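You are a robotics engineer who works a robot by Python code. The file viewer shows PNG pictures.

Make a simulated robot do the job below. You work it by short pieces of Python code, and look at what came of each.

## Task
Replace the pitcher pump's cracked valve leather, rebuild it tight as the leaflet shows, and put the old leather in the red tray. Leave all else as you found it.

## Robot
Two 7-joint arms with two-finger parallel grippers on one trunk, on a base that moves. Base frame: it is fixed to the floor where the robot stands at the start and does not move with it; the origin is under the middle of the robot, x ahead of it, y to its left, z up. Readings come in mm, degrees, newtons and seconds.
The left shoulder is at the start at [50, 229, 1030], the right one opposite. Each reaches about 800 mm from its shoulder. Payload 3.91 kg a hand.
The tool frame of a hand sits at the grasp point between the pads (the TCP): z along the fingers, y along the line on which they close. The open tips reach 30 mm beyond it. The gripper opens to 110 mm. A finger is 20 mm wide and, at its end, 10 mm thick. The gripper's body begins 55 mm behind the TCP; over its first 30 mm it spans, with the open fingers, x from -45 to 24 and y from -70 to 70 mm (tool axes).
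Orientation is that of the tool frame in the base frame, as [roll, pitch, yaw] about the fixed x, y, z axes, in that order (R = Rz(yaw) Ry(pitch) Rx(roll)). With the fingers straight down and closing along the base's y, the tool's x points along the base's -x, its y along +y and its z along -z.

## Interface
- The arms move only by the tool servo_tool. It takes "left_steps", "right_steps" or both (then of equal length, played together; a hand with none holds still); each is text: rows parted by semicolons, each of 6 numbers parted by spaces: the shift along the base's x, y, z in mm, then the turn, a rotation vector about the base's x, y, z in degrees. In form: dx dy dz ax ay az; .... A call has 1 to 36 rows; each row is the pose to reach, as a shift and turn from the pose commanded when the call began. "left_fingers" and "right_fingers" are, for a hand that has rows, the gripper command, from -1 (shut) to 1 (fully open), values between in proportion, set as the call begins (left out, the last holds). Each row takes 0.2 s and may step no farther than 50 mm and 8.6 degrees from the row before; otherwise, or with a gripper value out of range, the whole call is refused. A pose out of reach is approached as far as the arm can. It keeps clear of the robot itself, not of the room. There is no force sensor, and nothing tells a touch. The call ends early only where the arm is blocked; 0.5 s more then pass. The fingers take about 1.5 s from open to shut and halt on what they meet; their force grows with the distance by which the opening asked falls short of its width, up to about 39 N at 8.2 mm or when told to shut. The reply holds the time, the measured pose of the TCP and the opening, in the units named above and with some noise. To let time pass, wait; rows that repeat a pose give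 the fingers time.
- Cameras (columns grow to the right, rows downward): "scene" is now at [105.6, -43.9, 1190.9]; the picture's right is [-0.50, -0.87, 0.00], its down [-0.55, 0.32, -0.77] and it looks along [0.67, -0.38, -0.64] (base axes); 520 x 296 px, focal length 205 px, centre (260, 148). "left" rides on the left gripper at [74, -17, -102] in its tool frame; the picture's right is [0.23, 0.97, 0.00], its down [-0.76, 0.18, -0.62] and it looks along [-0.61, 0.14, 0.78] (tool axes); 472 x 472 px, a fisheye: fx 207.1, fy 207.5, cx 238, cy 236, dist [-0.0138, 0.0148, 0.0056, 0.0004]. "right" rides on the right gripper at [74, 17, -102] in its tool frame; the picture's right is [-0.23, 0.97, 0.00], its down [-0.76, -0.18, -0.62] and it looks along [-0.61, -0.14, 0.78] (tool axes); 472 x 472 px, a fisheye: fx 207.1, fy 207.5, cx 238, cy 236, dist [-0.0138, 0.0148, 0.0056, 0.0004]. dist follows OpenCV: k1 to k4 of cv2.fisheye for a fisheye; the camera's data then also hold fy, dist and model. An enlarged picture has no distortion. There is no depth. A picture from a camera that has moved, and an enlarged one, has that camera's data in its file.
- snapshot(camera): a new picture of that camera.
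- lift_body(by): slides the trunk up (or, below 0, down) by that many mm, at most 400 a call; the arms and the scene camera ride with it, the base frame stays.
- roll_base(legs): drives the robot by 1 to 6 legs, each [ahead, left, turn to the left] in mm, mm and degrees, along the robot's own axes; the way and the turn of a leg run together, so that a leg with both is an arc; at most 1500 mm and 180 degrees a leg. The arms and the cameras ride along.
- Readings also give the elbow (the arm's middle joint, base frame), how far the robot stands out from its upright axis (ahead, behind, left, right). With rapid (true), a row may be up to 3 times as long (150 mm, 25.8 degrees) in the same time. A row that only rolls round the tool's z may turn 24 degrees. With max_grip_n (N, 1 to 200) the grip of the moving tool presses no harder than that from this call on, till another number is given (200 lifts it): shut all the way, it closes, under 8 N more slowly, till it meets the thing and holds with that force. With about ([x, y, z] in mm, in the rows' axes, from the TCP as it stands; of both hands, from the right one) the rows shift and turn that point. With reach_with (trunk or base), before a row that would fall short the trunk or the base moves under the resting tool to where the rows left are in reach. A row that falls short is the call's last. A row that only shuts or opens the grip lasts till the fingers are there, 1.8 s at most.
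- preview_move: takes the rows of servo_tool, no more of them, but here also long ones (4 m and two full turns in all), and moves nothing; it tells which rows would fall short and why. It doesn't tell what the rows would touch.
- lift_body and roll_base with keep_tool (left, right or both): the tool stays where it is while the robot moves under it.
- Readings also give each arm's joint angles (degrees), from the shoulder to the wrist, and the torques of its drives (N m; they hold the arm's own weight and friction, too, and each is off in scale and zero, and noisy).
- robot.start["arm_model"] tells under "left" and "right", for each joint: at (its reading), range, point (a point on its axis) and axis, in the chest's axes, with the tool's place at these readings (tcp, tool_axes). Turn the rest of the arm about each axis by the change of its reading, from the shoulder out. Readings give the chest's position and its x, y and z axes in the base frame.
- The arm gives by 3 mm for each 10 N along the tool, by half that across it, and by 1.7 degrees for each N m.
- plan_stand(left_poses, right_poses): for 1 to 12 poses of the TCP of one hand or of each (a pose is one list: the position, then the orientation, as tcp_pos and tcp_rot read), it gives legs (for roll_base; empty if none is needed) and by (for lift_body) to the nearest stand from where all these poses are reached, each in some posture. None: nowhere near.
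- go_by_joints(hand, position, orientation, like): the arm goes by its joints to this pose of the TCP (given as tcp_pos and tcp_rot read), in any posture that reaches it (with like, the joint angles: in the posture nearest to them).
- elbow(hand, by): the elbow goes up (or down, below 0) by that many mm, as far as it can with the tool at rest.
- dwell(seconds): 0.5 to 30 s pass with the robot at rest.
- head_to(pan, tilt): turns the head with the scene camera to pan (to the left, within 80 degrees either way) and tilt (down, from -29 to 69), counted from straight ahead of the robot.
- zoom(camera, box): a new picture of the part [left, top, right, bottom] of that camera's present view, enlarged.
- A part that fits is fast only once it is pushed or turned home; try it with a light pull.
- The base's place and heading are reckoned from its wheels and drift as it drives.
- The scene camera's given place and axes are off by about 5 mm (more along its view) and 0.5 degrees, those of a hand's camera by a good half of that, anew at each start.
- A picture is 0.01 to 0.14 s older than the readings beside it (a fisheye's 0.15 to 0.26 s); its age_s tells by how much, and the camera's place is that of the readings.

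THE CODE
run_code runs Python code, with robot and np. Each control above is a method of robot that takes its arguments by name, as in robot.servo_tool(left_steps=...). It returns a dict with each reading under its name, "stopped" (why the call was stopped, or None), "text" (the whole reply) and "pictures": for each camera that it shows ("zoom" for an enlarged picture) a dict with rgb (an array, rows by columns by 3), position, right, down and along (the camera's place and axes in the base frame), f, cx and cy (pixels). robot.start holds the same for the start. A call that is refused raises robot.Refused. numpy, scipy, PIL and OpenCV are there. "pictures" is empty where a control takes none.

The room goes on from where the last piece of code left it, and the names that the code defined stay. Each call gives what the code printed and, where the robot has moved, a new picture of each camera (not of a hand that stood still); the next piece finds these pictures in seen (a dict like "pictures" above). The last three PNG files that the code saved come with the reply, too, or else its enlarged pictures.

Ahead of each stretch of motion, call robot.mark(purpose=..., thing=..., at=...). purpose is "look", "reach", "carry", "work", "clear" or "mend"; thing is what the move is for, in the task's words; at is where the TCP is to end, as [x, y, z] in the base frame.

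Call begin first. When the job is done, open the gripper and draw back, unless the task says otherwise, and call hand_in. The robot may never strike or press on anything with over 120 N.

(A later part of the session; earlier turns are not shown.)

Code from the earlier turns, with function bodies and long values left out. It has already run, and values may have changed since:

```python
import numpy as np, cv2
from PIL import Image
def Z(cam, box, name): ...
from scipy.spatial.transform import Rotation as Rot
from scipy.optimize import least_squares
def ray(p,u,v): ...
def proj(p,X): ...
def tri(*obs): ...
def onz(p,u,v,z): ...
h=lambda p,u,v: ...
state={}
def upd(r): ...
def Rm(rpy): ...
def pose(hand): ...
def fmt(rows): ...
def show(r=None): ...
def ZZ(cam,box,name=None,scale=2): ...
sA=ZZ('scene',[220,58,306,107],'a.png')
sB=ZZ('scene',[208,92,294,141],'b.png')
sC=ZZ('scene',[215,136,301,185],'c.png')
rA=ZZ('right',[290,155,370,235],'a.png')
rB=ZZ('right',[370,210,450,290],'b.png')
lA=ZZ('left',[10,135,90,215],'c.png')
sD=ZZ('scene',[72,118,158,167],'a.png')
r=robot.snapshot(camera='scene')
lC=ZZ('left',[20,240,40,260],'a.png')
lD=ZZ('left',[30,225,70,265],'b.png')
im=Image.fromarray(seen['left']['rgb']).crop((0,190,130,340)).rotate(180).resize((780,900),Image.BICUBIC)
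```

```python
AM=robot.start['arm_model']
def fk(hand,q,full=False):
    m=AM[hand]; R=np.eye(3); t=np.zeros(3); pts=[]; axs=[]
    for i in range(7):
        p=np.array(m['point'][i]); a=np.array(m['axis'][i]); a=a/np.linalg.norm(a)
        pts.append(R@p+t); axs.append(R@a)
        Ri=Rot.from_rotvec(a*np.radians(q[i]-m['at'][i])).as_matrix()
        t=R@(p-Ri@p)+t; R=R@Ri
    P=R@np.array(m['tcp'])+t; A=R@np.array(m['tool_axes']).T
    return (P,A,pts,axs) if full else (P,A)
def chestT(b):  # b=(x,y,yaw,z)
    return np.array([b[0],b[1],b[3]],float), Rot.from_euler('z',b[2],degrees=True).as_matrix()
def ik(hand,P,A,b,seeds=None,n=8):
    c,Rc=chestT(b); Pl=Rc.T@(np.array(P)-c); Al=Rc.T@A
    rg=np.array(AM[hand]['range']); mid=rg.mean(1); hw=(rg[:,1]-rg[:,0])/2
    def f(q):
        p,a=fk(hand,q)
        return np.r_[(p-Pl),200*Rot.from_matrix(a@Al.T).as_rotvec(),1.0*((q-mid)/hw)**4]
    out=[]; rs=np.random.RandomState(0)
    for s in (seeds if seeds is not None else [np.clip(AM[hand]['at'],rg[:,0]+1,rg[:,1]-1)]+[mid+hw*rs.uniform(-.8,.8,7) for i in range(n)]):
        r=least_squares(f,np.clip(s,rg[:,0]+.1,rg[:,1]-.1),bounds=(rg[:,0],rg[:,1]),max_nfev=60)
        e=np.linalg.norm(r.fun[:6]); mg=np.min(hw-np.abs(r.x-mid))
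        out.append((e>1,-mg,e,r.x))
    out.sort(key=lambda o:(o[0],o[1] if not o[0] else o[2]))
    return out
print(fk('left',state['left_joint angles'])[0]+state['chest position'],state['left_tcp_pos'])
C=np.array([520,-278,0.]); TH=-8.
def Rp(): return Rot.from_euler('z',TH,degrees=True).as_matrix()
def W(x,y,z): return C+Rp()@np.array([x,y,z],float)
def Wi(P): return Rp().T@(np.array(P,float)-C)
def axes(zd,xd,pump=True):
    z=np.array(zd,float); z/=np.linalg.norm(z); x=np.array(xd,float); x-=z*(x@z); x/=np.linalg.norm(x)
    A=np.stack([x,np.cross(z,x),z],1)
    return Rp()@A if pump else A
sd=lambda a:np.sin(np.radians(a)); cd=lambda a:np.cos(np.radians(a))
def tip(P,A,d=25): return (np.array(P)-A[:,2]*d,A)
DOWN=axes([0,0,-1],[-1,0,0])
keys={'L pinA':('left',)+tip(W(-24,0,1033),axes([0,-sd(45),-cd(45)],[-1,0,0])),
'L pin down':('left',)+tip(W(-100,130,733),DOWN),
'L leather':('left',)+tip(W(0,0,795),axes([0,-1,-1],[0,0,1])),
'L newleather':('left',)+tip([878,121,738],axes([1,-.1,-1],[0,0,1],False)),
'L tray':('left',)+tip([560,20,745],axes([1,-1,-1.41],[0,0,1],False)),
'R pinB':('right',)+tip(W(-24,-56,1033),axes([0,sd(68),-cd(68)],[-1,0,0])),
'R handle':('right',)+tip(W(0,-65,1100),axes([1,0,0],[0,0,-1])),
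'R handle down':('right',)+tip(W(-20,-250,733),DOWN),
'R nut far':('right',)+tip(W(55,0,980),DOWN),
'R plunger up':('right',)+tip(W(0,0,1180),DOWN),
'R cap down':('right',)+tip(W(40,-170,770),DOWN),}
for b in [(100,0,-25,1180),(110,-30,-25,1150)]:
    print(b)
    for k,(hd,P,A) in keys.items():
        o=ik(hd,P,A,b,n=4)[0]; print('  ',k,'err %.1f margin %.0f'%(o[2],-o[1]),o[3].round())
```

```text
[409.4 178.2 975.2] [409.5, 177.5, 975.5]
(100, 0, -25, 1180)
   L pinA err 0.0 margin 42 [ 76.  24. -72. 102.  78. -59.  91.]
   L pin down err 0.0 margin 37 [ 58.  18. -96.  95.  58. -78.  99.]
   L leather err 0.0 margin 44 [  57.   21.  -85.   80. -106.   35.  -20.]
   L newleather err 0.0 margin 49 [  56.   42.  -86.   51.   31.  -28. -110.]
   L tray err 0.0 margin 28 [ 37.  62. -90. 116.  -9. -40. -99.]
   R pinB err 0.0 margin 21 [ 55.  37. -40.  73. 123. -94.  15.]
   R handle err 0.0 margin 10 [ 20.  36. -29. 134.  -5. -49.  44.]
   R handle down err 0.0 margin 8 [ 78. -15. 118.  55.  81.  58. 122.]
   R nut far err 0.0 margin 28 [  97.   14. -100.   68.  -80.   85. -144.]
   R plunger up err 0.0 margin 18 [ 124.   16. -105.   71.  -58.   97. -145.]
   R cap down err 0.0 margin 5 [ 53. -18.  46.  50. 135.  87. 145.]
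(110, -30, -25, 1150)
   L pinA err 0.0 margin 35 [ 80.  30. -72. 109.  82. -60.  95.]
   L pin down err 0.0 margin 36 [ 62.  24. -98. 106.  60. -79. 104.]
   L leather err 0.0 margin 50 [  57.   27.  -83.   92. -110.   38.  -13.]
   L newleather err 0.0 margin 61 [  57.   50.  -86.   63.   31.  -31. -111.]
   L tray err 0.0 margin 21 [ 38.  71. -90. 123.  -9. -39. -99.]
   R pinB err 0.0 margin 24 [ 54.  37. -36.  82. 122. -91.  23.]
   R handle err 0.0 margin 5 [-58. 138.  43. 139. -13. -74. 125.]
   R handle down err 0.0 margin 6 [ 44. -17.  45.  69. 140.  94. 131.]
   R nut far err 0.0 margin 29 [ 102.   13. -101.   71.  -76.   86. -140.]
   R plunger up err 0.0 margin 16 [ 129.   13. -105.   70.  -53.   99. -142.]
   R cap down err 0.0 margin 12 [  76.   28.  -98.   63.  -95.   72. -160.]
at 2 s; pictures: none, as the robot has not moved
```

```python
b=(100,-20,-25,1170)
for k,(hd,P,A) in keys.items():
    if hd=='right':
        for o in ik(hd,P,A,b,seeds=[np.array([50,40,-60,90,80,-80,60.]),np.array(state['right_joint angles'])]):
            print('  ',k,'err %.1f margin %.0f'%(o[2],-o[1]),o[3].round(), (chestT(b)[1]@fk(hd,o[3],True)[2][3]+chestT(b)[0]).round())
def rpy(A): return list(Rot.from_matrix(A).as_euler('xyz',degrees=True))
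lp=[list(P)+rpy(A) for k,(hd,P,A) in keys.items() if hd=='left']
rp=[list(P)+rpy(A) for k,(hd,P,A) in keys.items() if hd=='right']
print(robot.plan_stand(left_poses=[[float(x) for x in p] for p in lp],right_poses=[[float(x) for x in p] for p in rp])['text'])
sE=ZZ('scene',[0,170,260,296],'a.png')
```

```text
R pinB err 0.0 margin 26 [ 57.  39. -44.  77. 126. -89.  17.] [ 169. -506. 1045.]
   R pinB err 56.8 margin 0 [-66. 132.  55.  91. 164. -60.  -3.] [ 140. -535. 1248.]
   R handle err 0.0 margin 8 [ 35.  45. -47. 136. -11. -57.  62.] [  89. -499.  990.]
   R handle err 0.0 margin 5 [-61. 139.  41. 136. -17. -73. 127.] [ 165. -517. 1276.]
   R handle down err 0.0 margin 44 [ 61.  37. -81.  61.  74. -71.   8.] [ 183. -501. 1049.]
   R handle down err 95.0 margin 0 [-66. 147.  16.  92. 122. -23.  11.] [ 204. -502. 1259.]
   R nut far err 0.0 margin 29 [  99.   12. -100.   68.  101.  -86.   38.] [ 305. -418. 1213.]
   R nut far err 94.2 margin 0 [-66. 147.  64.  98. 107. -58.  42.] [ 210. -494. 1272.]
   R plunger up err 0.0 margin 17 [ 125.   14. -103.   70.  123.  -98.   37.] [ 254. -407. 1342.]
   R plunger up err 68.1 margin 0 [-62. 147.  90.  92. 113. -91.  45.] [ 201. -488. 1296.]
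   R cap down err 0.0 margin 40 [ 69.  25. -86.  55.  77. -75.  14.] [ 247. -464. 1067.]
   R cap down err 113.0 margin 0 [-66. 147.  28.  94. 113. -29.  23.] [ 206. -500. 1262.]
solution.py:74: UserWarning: Gimbal lock detected. Setting third angle to zero since it is not possible to uniquely determine all angles.
legs: [[150.0, -225.0, 0.0], [0.0, 0.0, -15.0]]
by: 0.0
at 2 s; pictures: scene, a.png
```

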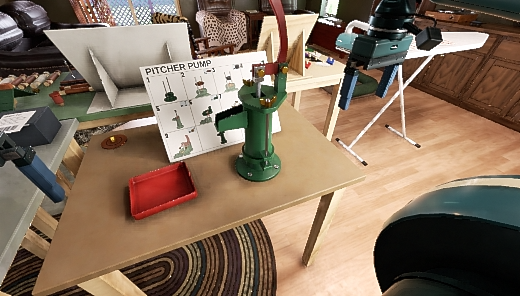

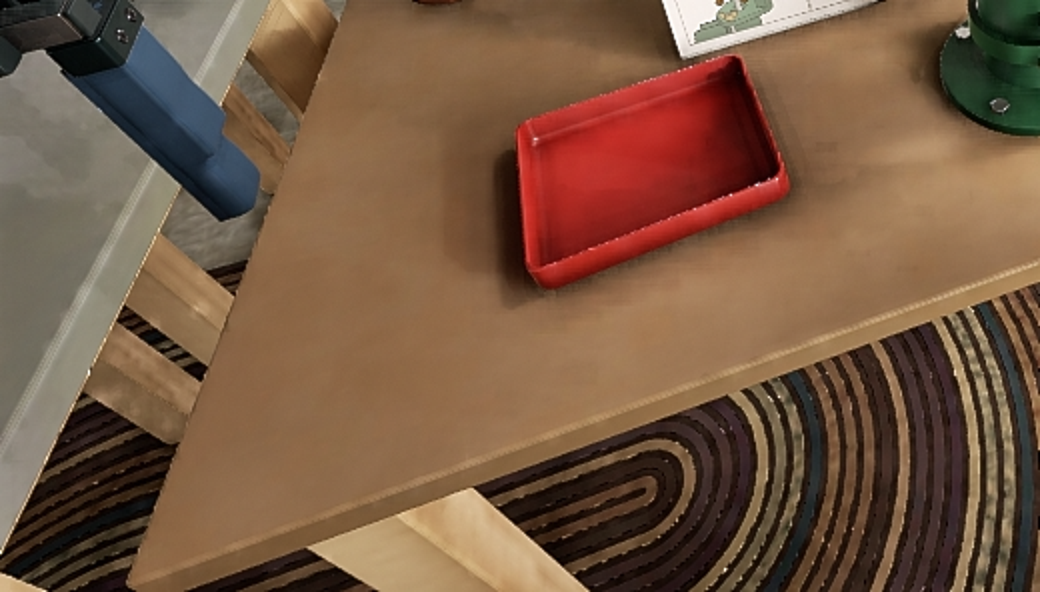

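```python
robot.mark(purpose='reach',thing='pitcher pump',at=[240,-612,1150])
r=upd(robot.lift_body(by=140)); print(r['stopped'])
r=upd(robot.roll_base(legs=[[108,-27,-25]])); print(r['stopped'])
r=upd(robot.head_to(pan=-3,tilt=43))
print(r['text'])
```

```text
None
None
time_s: 7.4
left_tcp_pos: [545.9, -63.4, 1115.7]
left_tcp_rot: [-180.0, 0.0, 154.7]
left_width: 110.2
left_joint angles: [103.8, 45.2, -81.8, 108.8, 105.4, -103.7, 66.1]
left_joint torques: [11.28, -2.42, 5.16, -1.92, 0.05, -0.03, 0.06]
left_elbow: [533.1, 224.5, 1231.6]
right_tcp_pos: [237.8, -612.1, 1150.0]
right_tcp_rot: [-180.0, 0.0, 154.8]
right_width: 109.9
right_joint angles: [-2.7, 112.2, 15.6, 100.7, 114.3, -97.4, 15.9]
right_joint torques: [6.1, 10.17, 5.93, -2.85, 0.11, -0.11, -0.09]
right_elbow: [-51.3, -549.1, 1292.1]
trunk travel left (down, up): [-391.0, 112.0]
robot x, y, heading: [100.8, -47.6, -25.3]
stands out: [455.0, 295.0, 498.0, 580.0]
chest position: [99.7, -49.5, 1170.4]
chest axes: [[0.9049, -0.4255, 0.0], [0.4255, 0.9049, 0.0], [0.0, 0.0, 1.0]]
head pan, tilt: [-3.0, 43.0]
at 7 s; pictures: scene, right, left
```

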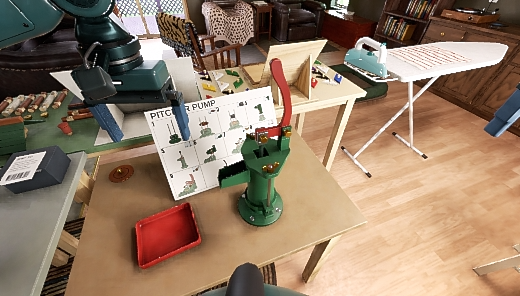

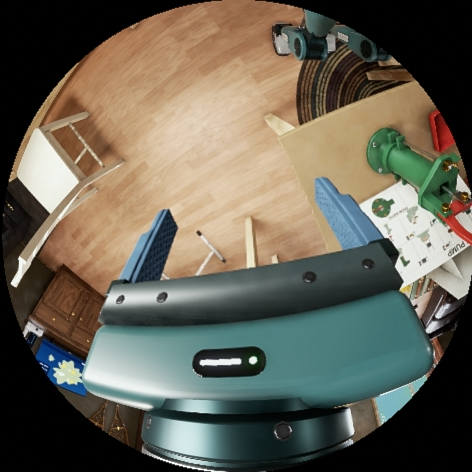

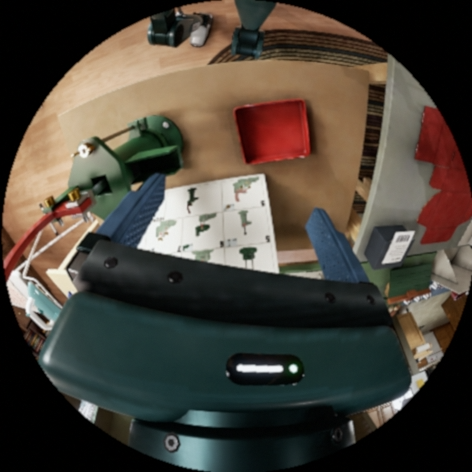

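```python
s1=ZZ('scene',[225,124,311,173],'a.png')
s2=ZZ('scene',[205,54,355,140],'b.png')
s3=ZZ('scene',[215,180,301,229],'c.png')
st1=dict(state)
print(s1['position'])
```

```text
[ 201.1 -102.8 1327.1]
at 7 s; pictures: a.png, b.png, c.png
```

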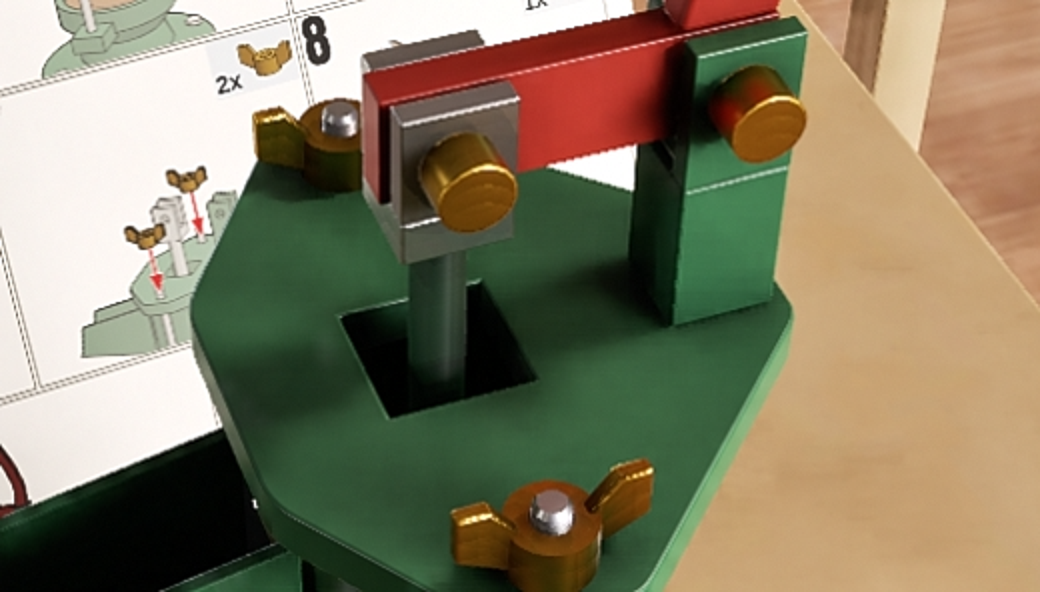

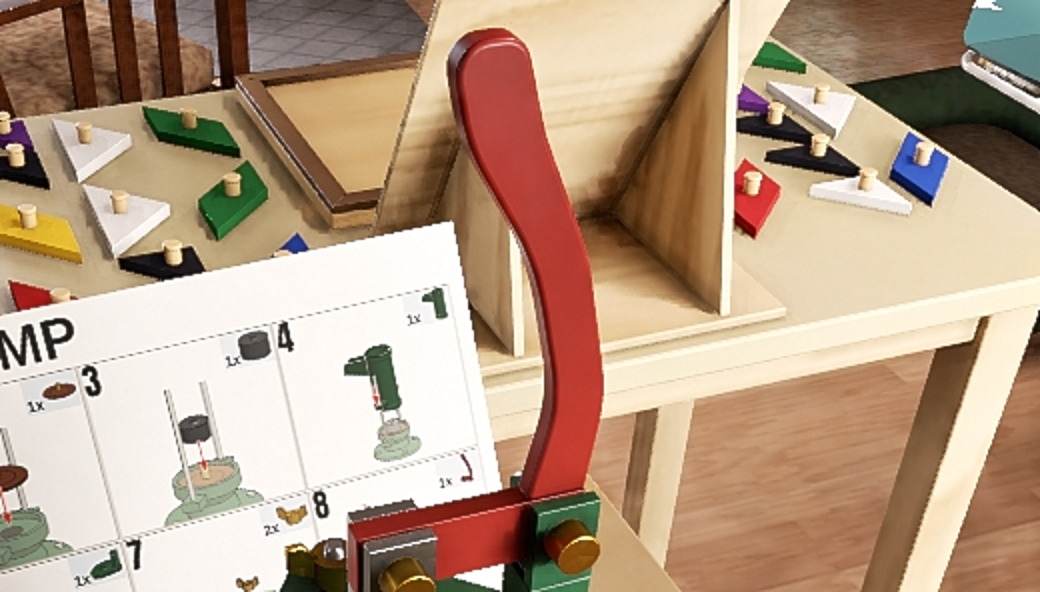

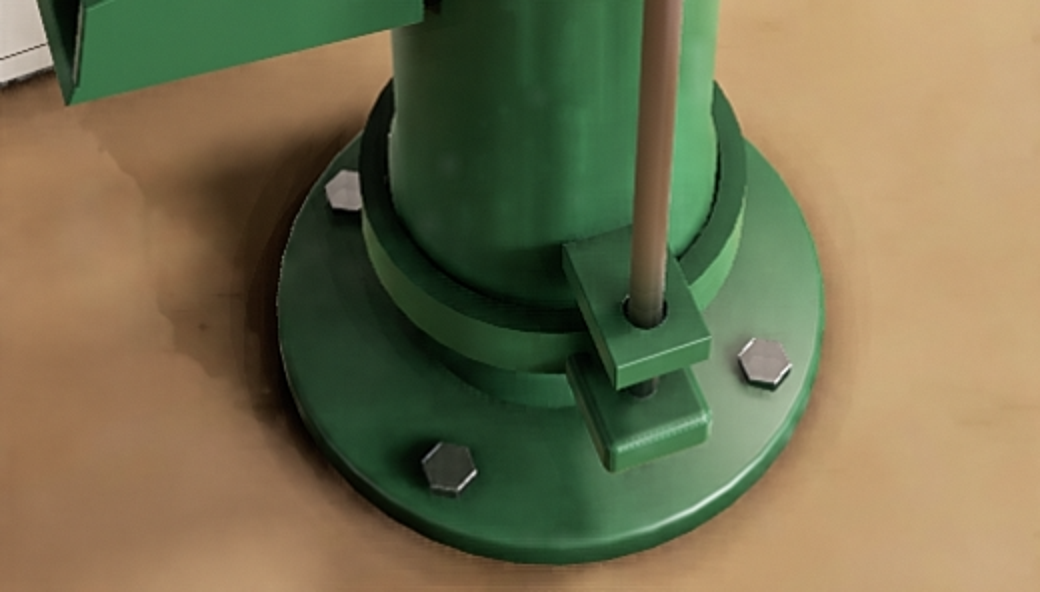

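```python
r1=ZZ('right',[432,160,470,220],'a.png');print(r1['f'])
r2=ZZ('right',[362,120,422,180],'b.png');print(r2['f'])
l1=ZZ('left',[45,145,105,215],'c.png');print(l1['f'])
```

```text
232.2
642.6
652.4
at 7 s; pictures: a.png, b.png, c.png
```

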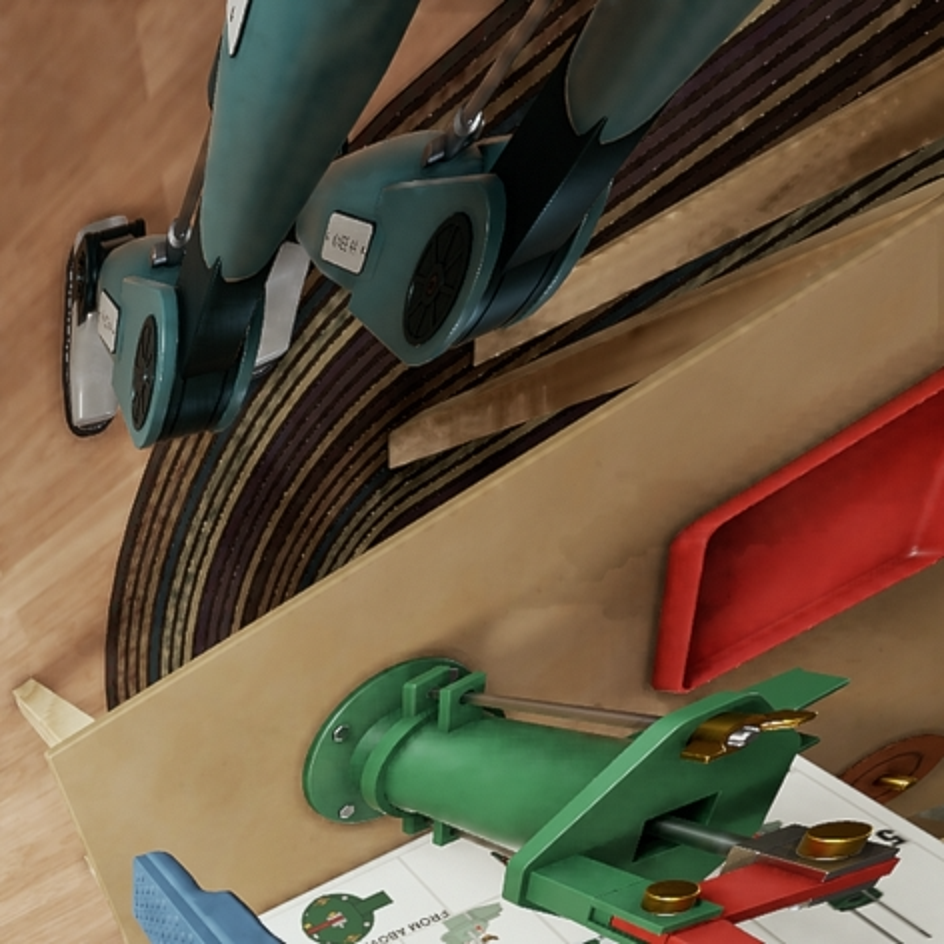

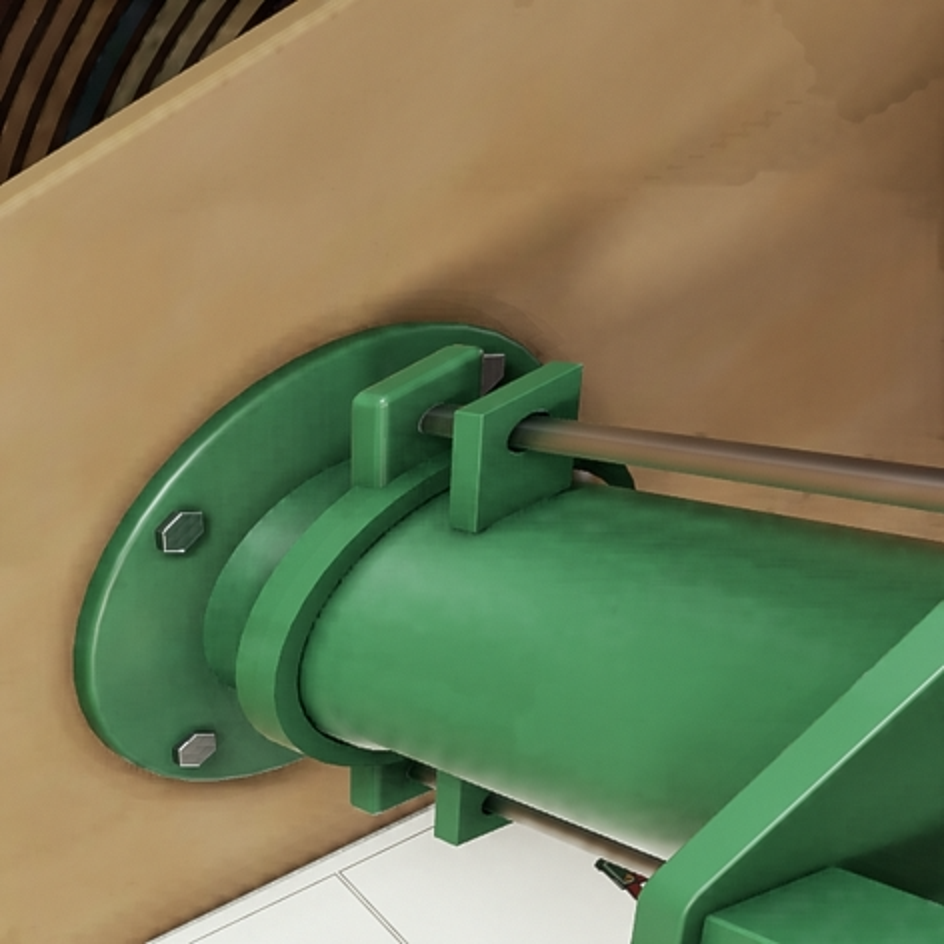

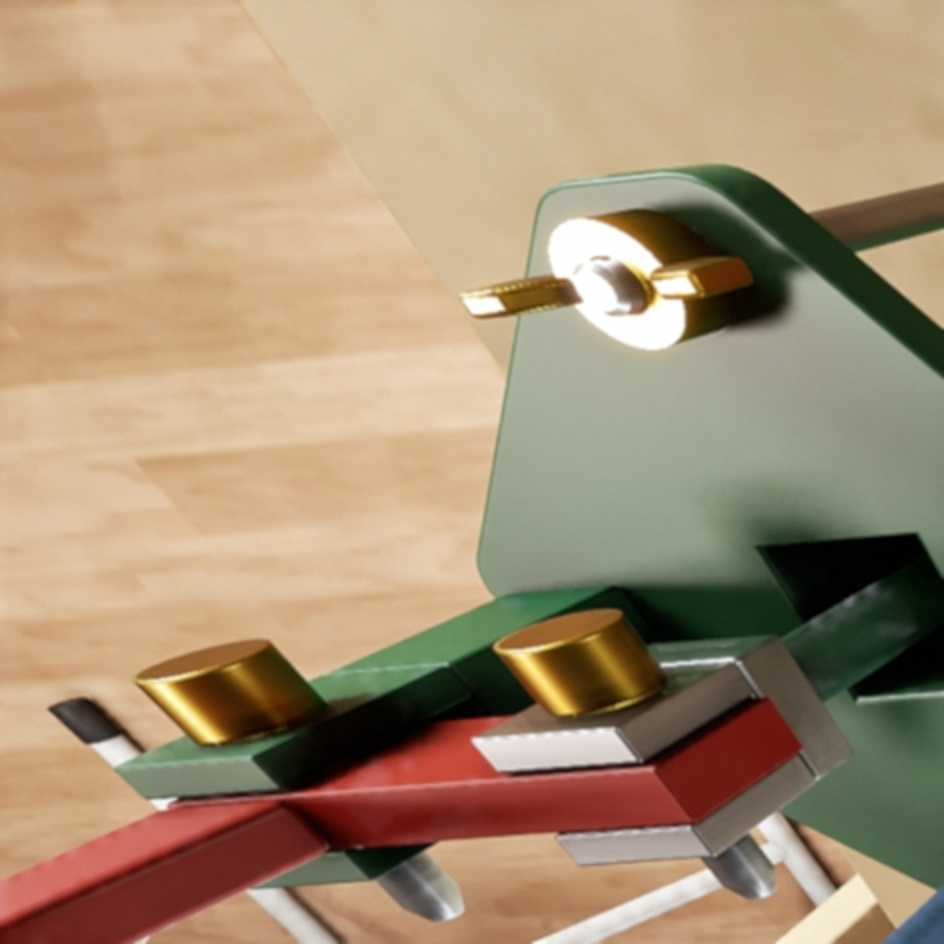

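```python
OBS=[]  # (pic, cam, epoch, name, u, v, sigma_px)
def add(p,cam,ep,d,sig=1.0,scale=2):
    for k,(u,v) in d.items(): OBS.append((p,cam,ep,k,(u+.5)/scale-.5,(v+.5)/scale-.5,sig))
add(s1,'scene',1,dict(rodN=(551,502),rodF=(340,108),pinA=(477,197),pinB=(768,126),hFL=(340,316),hFR=(481,281),hNR=(538,378),hNL=(390,418),pNLb=(674,325),pNRb=(772,300),pNLt=(694,57),pNRt=(806,32),cNLt=(400,121),cNRt=(519,96),cNLb=(404,264),cNRb=(513,238),nNLt=(379,96),cFLt=(361,57),cFRt=(476,31)))
add(sA,'scene',0,dict(rodN=(582,496),rodF=(357,259),pinA=(499,187),pinB=(788,149),hFL=(364,425),hFR=(503,402),hNR=(558,461),hNL=(417,487),pNLb=(699,421),pNRb=(795,407),pNLt=(709,68),pNRt=(823,56),cNLt=(424,103),cNRt=(540,91),cNLb=(427,296),cNRb=(537,280)))
add(l1,'left',1,dict(rodN=(595,286),pinA=(559,630),pinB=(203,661),hNR=(757,547),hNL=(918,534),hFR=(857,702),pNLb=(614,587),pNRb=(495,600),pNLt=(251,753),pNRt=(113,768),cNLt=(614,727),cNRt=(472,739),cNLb=(777,635),nNLt=(655,764),cFLt=(713,857),cFRt=(578,865)))
add(r1,'right',1,dict(rodN=(745,738),pinA=(838,833),pinB=(672,891),hNR=(645,820),hNL=(717,793),hFR=(634,862),pNRb=(525,871),pNLb=(573,855),pNRt=(675,933),pNLt=(722,915),cNRt=(822,880),cNLt=(897,853),bFR=(341,734),bBR=(347,812),stud=(905,786)),1.2)
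add(r2,'right',1,dict(lugR=(482,416),lugL=(582,365),bFR=(183,531),bBR=(197,749)))
add(s3,'scene',1,dict(bFL=(449,465),bFR=(764,360),bBL=(346,189),lugL=(616,369),lugR=(711,337)))
add(sC,'scene',0,dict(bFL=(423,463),bFR=(742,371),bBL=(311,242),lugL=(594,276),lugR=(690,250)))
add(rA,'right',0,dict(lugR=(611,416),lugL=(751,401),bBR=(216,737),bFL=(679,360)))
add(rB,'right',0,dict(rodN=(340,499),stud=(462,576)))
add(lA,'left',0,dict(bFL=(387,748),bBL=(433,870)))
add(sD,'scene',0,dict(stud=(485,233)))
CAL={c:np.zeros(6) for c in('scene','left','right')}; BASE=np.zeros(3); PT={}
def corr(p,cam,cal=None,ep=1,base=None,extra=None):
    c=(CAL[cam] if cal is None else cal)
    if extra is not None: c=c+extra
    B=np.stack([p['right'],p['down'],p['along']],1).astype(float)
    U,_,Vt=np.linalg.svd(B);B=U@Vt
    pos=np.array(p['position'])+B@c[:3]; B=B@Rot.from_rotvec(np.radians(c[3:])).as_matrix()
    if ep==0:
        bb=BASE if base is None else base
        Rz=Rot.from_euler('z',bb[2],degrees=True).as_matrix(); pos=Rz@pos+[bb[0],bb[1],0]; B=Rz@B
    q=dict(p); q.update(position=pos,right=B[:,0],down=B[:,1],along=B[:,2]); return q
def BA(verbose=True):
    global BASE
    names=sorted({o[3] for o in OBS}); names=[n for n in names if len({tuple(np.round(o[0]['position']/5)) for o in OBS if o[3]==n})>1]
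    obs=[o for o in OBS if o[3] in names]
    pics=[];pi={}
    for o in obs:
        if id(o[0]) not in pi: pi[id(o[0])]=len(pics); pics.append((o[0],o[1],o[2]))
    X0=[PT[n] if n in PT else tri(*[(corr(o[0],o[1],ep=o[2]),o[4],o[5]) for o in obs if o[3]==n])[0] for n in names]
    cams=['scene','left','right']; npi=len(pics)
    x0=np.r_[np.concatenate([CAL[c] for c in cams]),BASE,np.zeros(6*npi),np.ravel(X0)]
    pri=np.r_[[4,4,6,.5,.5,.5],[2.5,2.5,3,.3,.3,.3],[2.5,2.5,3,.3,.3,.3],[4,4,.6],np.tile([.3,.3,.3,.04,.04,.04],npi)]
    grp=[[(names.index(o[3]),o[4],o[5],o[6]) for o in obs if id(o[0])==id(p[0])] for p in pics]
    grp=[np.array(g) for g in grp]
    def f(x):
        X=x[21+6*npi:].reshape(-1,3); out=[]
        for j,(p,cam,ep) in enumerate(pics):
            i=cams.index(cam); q=corr(p,cam,x[6*i:6*i+6],ep,x[18:21],x[21+6*j:27+6*j]); g=grp[j]
            out.append(((proj(q,X[g[:,0].astype(int)])-g[:,1:3])/g[:,3:4]).ravel())
        return np.r_[np.concatenate(out),x[:21+6*npi]/pri]
    r=least_squares(f,x0,loss='soft_l1',f_scale=2,max_nfev=25)
    x=r.x
    for i,c in enumerate(cams): CAL[c]=x[6*i:6*i+6]
    BASE=x[18:21]
    for n,X in zip(names,x[21+6*npi:].reshape(-1,3)): PT[n]=X
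    cov=np.linalg.inv(r.jac.T@r.jac); sg=np.sqrt(np.diag(cov))
    if verbose:
        with np.printoptions(precision=2):
            for i,c in enumerate(cams): print(c,CAL[c],'+-',sg[6*i:6*i+6])
            print('base',BASE)
        k=0
        for j,g in enumerate(grp):
            e=r.fun[k:k+2*len(g)].reshape(-1,2); k+=2*len(g)
            bad=[(names[int(a[0])],ee.round(1).tolist()) for a,ee in zip(g,e) if np.hypot(*ee)>2.2]
            print(j,pics[j][1],'rms %.2f'%np.sqrt((e**2).mean()),bad)
    return dict(zip(names,sg[21+6*npi:].reshape(-1,3)))
sg=BA()
C=(PT['rodN']+PT['rodF'])/2; C[2]=0; d=PT['rodF']-PT['rodN']; TH=np.degrees(np.arctan2(d[1],d[0])); print(C,TH)
for n in PT: print(n,PT[n],Wi(PT[n]),sg[n])
```

```text
scene [ 1.24 -1.47  2.39 -0.15 -0.6  -1.2 ] +- [2.62 2.21 2.15 0.23 0.28 0.21]
left [-2.11  1.12  1.86  0.45 -0.09 -0.14] +- [1.91 1.83 2.21 0.27 0.24 0.2 ]
right [-0.98 -1.76 -2.94 -0.35 -0.1  -0.31] +- [2.15 1.81 2.38 0.19 0.2  0.18]
base [ 1.69 -0.68 -0.31]
0 scene rms 0.79 [('cFLt', [0.5, -2.7])]
1 scene rms 0.74 []
2 left rms 0.77 [('pNRb', [2.2, -1.7])]
3 right rms 1.38 [('hFR', [-2.2, 1.3]), ('pNRt', [-5.3, -1.4]), ('pNLt', [1.3, -2.6])]
4 right rms 0.33 []
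5 scene rms 0.79 []
6 scene rms 0.33 []
7 right rms 1.04 [('bFL', [0.1, 2.7])]
8 right rms 0.13 []
9 left rms 0.62 []
10 scene rms 0.03 []
[ 530.9 -278.3    0. ] -7.410489344060166
bBL [ 577.2 -239.   736.6] [ 40.8  44.9 736.6] [2.5 2.1 3.6]
bBR [ 566.  -328.3  736.8] [ 41.2 -45.1 736.8] [4.5 2.8 5.7]
bFL [ 489.8 -229.2  735.4] [-47.   43.4 735.4] [2.  1.9 3.2]
bFR [ 480.5 -316.8  734.7] [-45.  -44.7 734.7] [2.1 1.8 3.3]
cFLt [ 543.  -267.6 1036.2] [  10.6   12.1 1036.2] [1.8 1.9 2.5]
cFRt [ 539.9 -290.7 1036.2] [  10.5  -11.2 1036.2] [1.8 1.9 2.5]
cNLb [ 520.6 -265.4 1000.5] [ -11.9   11.4 1000.5] [1.8 1.8 2.5]
cNLt [ 520.5 -264.7 1036.8] [ -12.1   12.1 1036.8] [1.7 1.8 2.4]
cNRb [ 517.4 -288.  1000.8] [ -12.1  -11.4 1000.8] [2.1 1.9 2.6]
cNRt [ 517.8 -288.1 1036.4] [ -11.7  -11.5 1036.4] [1.7 1.8 2.4]
hFL [ 548.4 -264.6  962.9] [ 15.6  15.8 962.9] [2.3 2.  2.8]
hFR [ 544.  -295.7  963.7] [ 15.3 -15.6 963.7] [1.9 1.9 2.7]
hNL [ 516.4 -260.2  963.6] [-16.7  16.  963.6] [1.8 1.8 2.6]
hNR [ 512.  -291.6  964.4] [-17.  -15.6 964.4] [1.8 1.8 2.6]
lugL [ 458.1 -257.9  812.1] [-74.8  10.8 812.1] [1.8 1.8 2.9]
lugR [ 455.3 -281.4  812.2] [-74.6 -12.8 812.2] [1.9 1.7 2.9]
nNLt [ 527.1 -263.2 1037.3] [  -5.7   14.4 1037.3] [1.8 1.9 2.4]
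pNLb [ 512.9 -325.3  964.9] [-11.8 -48.9 964.9] [1.8 1.8 2.6]
pNLt [ 512.7 -322.9 1036.9] [ -12.3  -46.6 1036.9] [1.8 1.9 2.4]
pNRb [ 509.7 -348.2  965.4] [-12.  -72.  965.4] [1.9 1.9 2.7]
pNRt [ 510.  -346.4 1036.9] [ -12.   -70.2 1036.9] [1.8 1.9 2.5]
pinA [ 507.8 -274.  1024.4] [ -23.5    1.2 1024.4] [1.7 1.8 2.4]
pinB [ 500.6 -333.4 1024.3] [ -23.   -58.6 1024.3] [1.8 1.8 2.4]
rodF [ 593.8 -286.4  978.8] [ 63.4   0.  978.8] [2.5 2.1 2.9]
rodN [ 468.  -270.1  980.8] [-63.4   0.  980.8] [1.7 1.7 2.4]
stud [888.5 128.6 738.8] [302.1 449.6 738.8] [5.7 4.5 5. ]
at 7 s; pictures: none, as the robot has not moved
```

```python
def onplane(p,cam,u,v,axis,val,ep=1,scale=2):
    o,d=ray(corr(p,cam,ep=ep),(u+.5)/scale-.5,(v+.5)/scale-.5); o=Wi(o); d=Rp().T@d
    return o+d*(val-o[axis])/d[axis]
print('handle left edge',[onplane(s2,'scene',u,v,0,-6)[1:] for u,v in [(527,497),(553,420),(553,370),(541,290),(520,225),(472,140),(462,70)]])
print('handle right edge',[onplane(s2,'scene',u,v,0,-6)[1:] for u,v in [(585,490),(600,420),(603,370),(594,290),(575,220),(541,130),(526,48)]])
print('pin dia',[onplane(s1,'scene',u,v,0,-23.3)[1:] for u,v in [(437,201),(517,191),(731,130),(806,120)]])
print('spout',[onplane(sB,'scene',u,v,0,-20,0)[1:] for u,v in [(472,222),(476,428),(135,350),(125,481)]])
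print('cap top',[onplane(s1,'scene',u,v,2,964)[:2] for u,v in [(192,305),(258,165),(280,510),(792,310),(650,585),(550,168)]])
print('nutN wings',[onplane(s1,'scene',u,v,2,986)[:2] for u,v in [(452,513),(490,508),(615,468),(650,461)]],'F',[onplane(s1,'scene',u,v,2,986)[:2] for u,v in [(253,115),(283,111)]])
sn=robot.snapshot(camera='scene')['pictures']['scene']
s4=ZZ('scene',[60,80,380,262],'a.png')
rf1=ZZ('right',[135,195,195,255],'b.png')
rf2=ZZ('right',[298,165,358,225],'c.png')
```

```text
handle left edge [array([ -45.8, 1039.6]), array([ -52.5, 1069. ]), array([ -50.6, 1088. ]), array([ -43.8, 1117. ]), array([ -35.2, 1139.1]), array([ -18.9, 1166.2]), array([ -15. , 1185.4])]
handle right edge [array([ -67.6, 1037.3]), array([ -69.7, 1065.2]), array([ -68.4, 1084.4]), array([ -61.6, 1113.8]), array([ -52.6, 1137.9]), array([ -39.2, 1166.2]), array([ -32.8, 1188.9])]
pin dia [array([   9. , 1025.2]), array([  -7. , 1023.1]), array([ -50.6, 1026.2]), array([ -66.7, 1024.4])]
spout [array([ 36.8, 936.6]), array([ 37.5, 886.2]), array([108.3, 921.9]), array([114.1, 891.4])]
cap top [array([27.8, 45.1]), array([67.3, 18.6]), array([-33.9,  44.6]), array([-15.3, -74.9]), array([-75.2, -16.2]), array([ 44.9, -43.4])]
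nutN wings [array([-64. ,  20.2]), array([-65.1,  13.2]), array([-63.4, -12.4]), array([-63.9, -19.3])] F [array([58.6, 21.5]), array([57.8, 14.9])]
at 7 s; pictures: a.png, b.png, c.png
```

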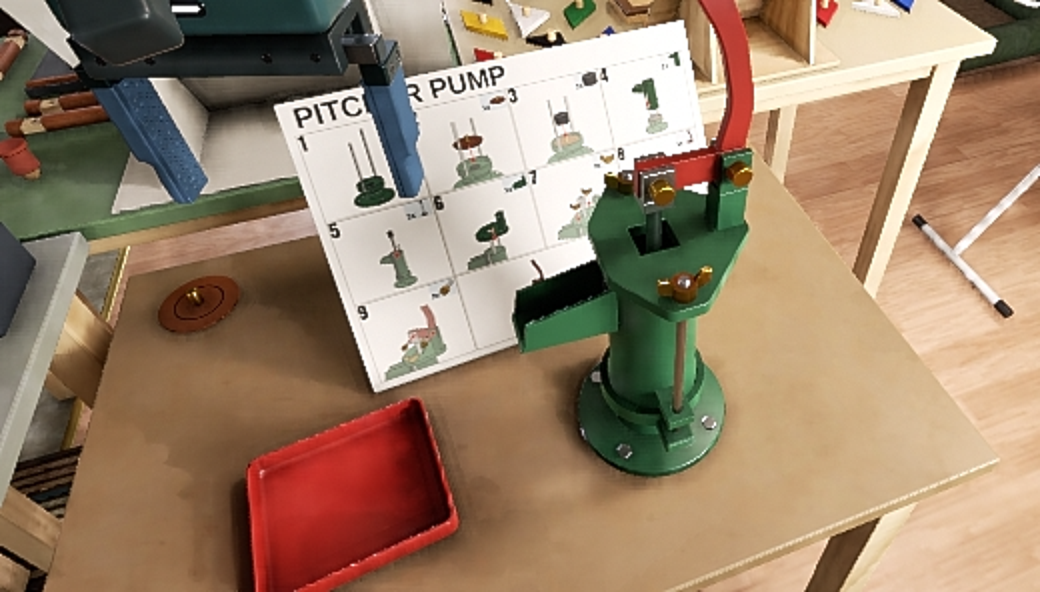

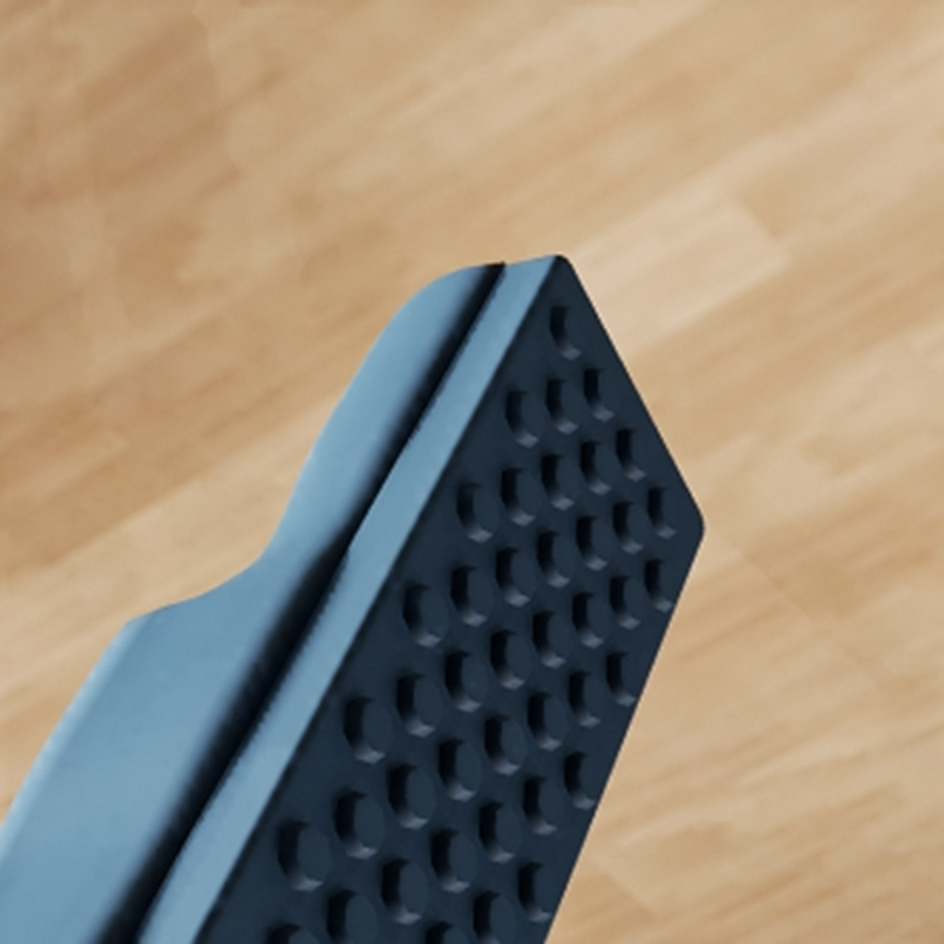

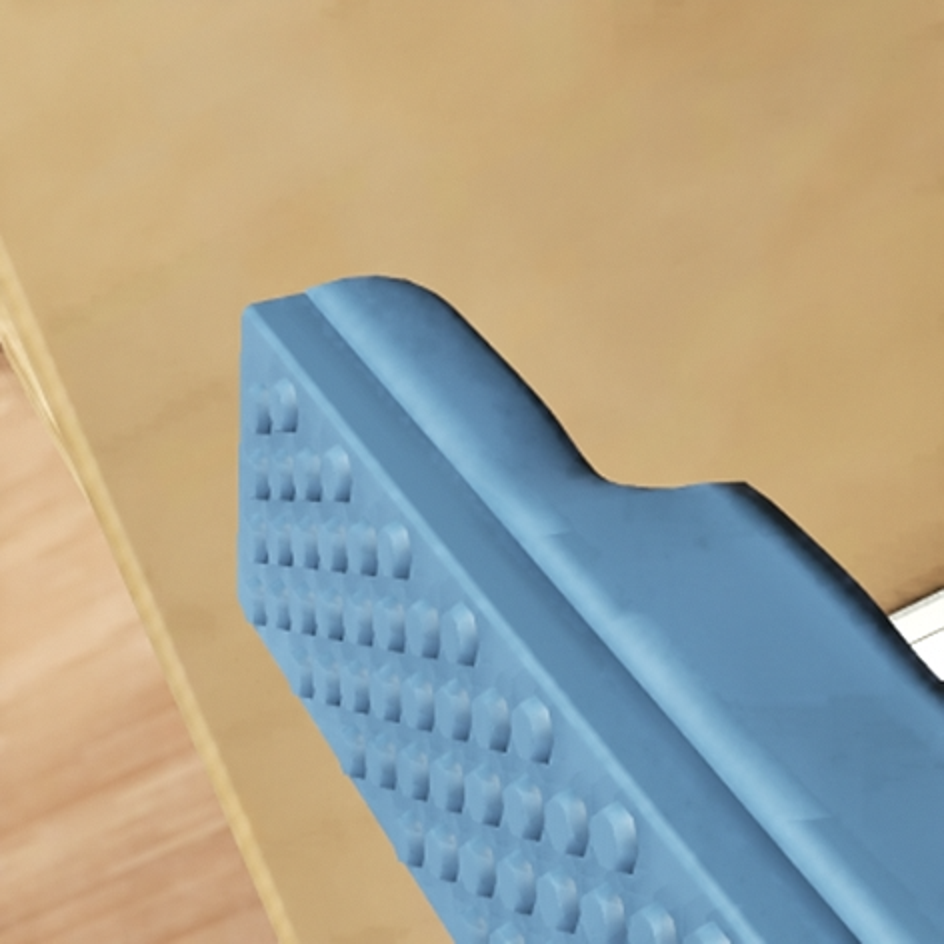

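```python
lf1=ZZ('left',[122,160,182,220],'a.png')
lf2=ZZ('left',[290,195,350,255],'b.png')
sf=ZZ('scene',[100,105,196,159],'c.png')
def toolpt(p,cam,hand,u,v,axis,val,st=None,cal=True):
    st=st or state
    P=np.array(st[hand+'_tcp_pos']);A=Rm(st[hand+'_tcp_rot']).as_matrix()
    o,d=ray(corr(p,cam) if cal else p,(u+.5)/2-.5,(v+.5)/2-.5); o=A.T@(o-P); d=A.T@d
    return o+d*(val-o[axis])/d[axis]
for cal in (False,True):
    print([toolpt(p,'right','right',u,v,2,30,cal=cal) for p,u,v in [(rf1,564,253),(rf1,708,528),(rf2,244,307),(rf2,239,610)]])
TZ=722
print('table',[onplane(s4,'scene',u,v,2,TZ)[:2] for u,v in [(998,459),(690,584),(130,277),(50,585),(790,205)]])
print('leaflet bottom',onplane(s4,'scene',376,393,2,TZ),'top',onplane(s4,'scene',275,104,1,onplane(s4,'scene',376,393,2,TZ)[1]))
print('tray',[onplane(s4,'scene',u,v,2,TZ+26)[:2] for u,v in [(250,465),(418,397),(457,513)]])
print('flange',[onplane(s4,'scene',u,v,2,TZ+8)[:2] for u,v in [(577,412),(726,406),(655,467)]])
print('new leather',[onplane(s4,'scene',u,v,2,TZ+3)[:2] for u,v in [(159,315),(239,292),(200,304)]])
```

```text
[array([  8. , -51.3,  30. ]), array([-11.2, -51.2,  30. ]), array([ 8.1, 57.9, 30. ]), array([-11.3,  57.9,  30. ])]
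[array([  9.5, -53.2,  30. ]), array([-10. , -53.1,  30. ]), array([10.4, 57.5, 30. ]), array([-9.4, 57.6, 30. ])]
table [array([-166.6, -296.2]), array([-171.4,   26.3]), array([372. , 535.9]), array([  5. , 529.7]), array([ 227.9, -282.5])]
leaflet bottom [106.9 264.8 722. ] top [ 205.8  264.8 1013.3]
tray [array([ 46.8, 370.5]), array([ 69. , 220.1]), array([-59.5, 199.3])]
flange [array([11.9, 74.7]), array([-31.2, -69.3]), array([-68.4,  20.5])]
new leather [array([292.1, 491.3]), array([299.9, 408.8]), array([294.7, 449.6])]
at 7 s; pictures: a.png, b.png, c.png
```

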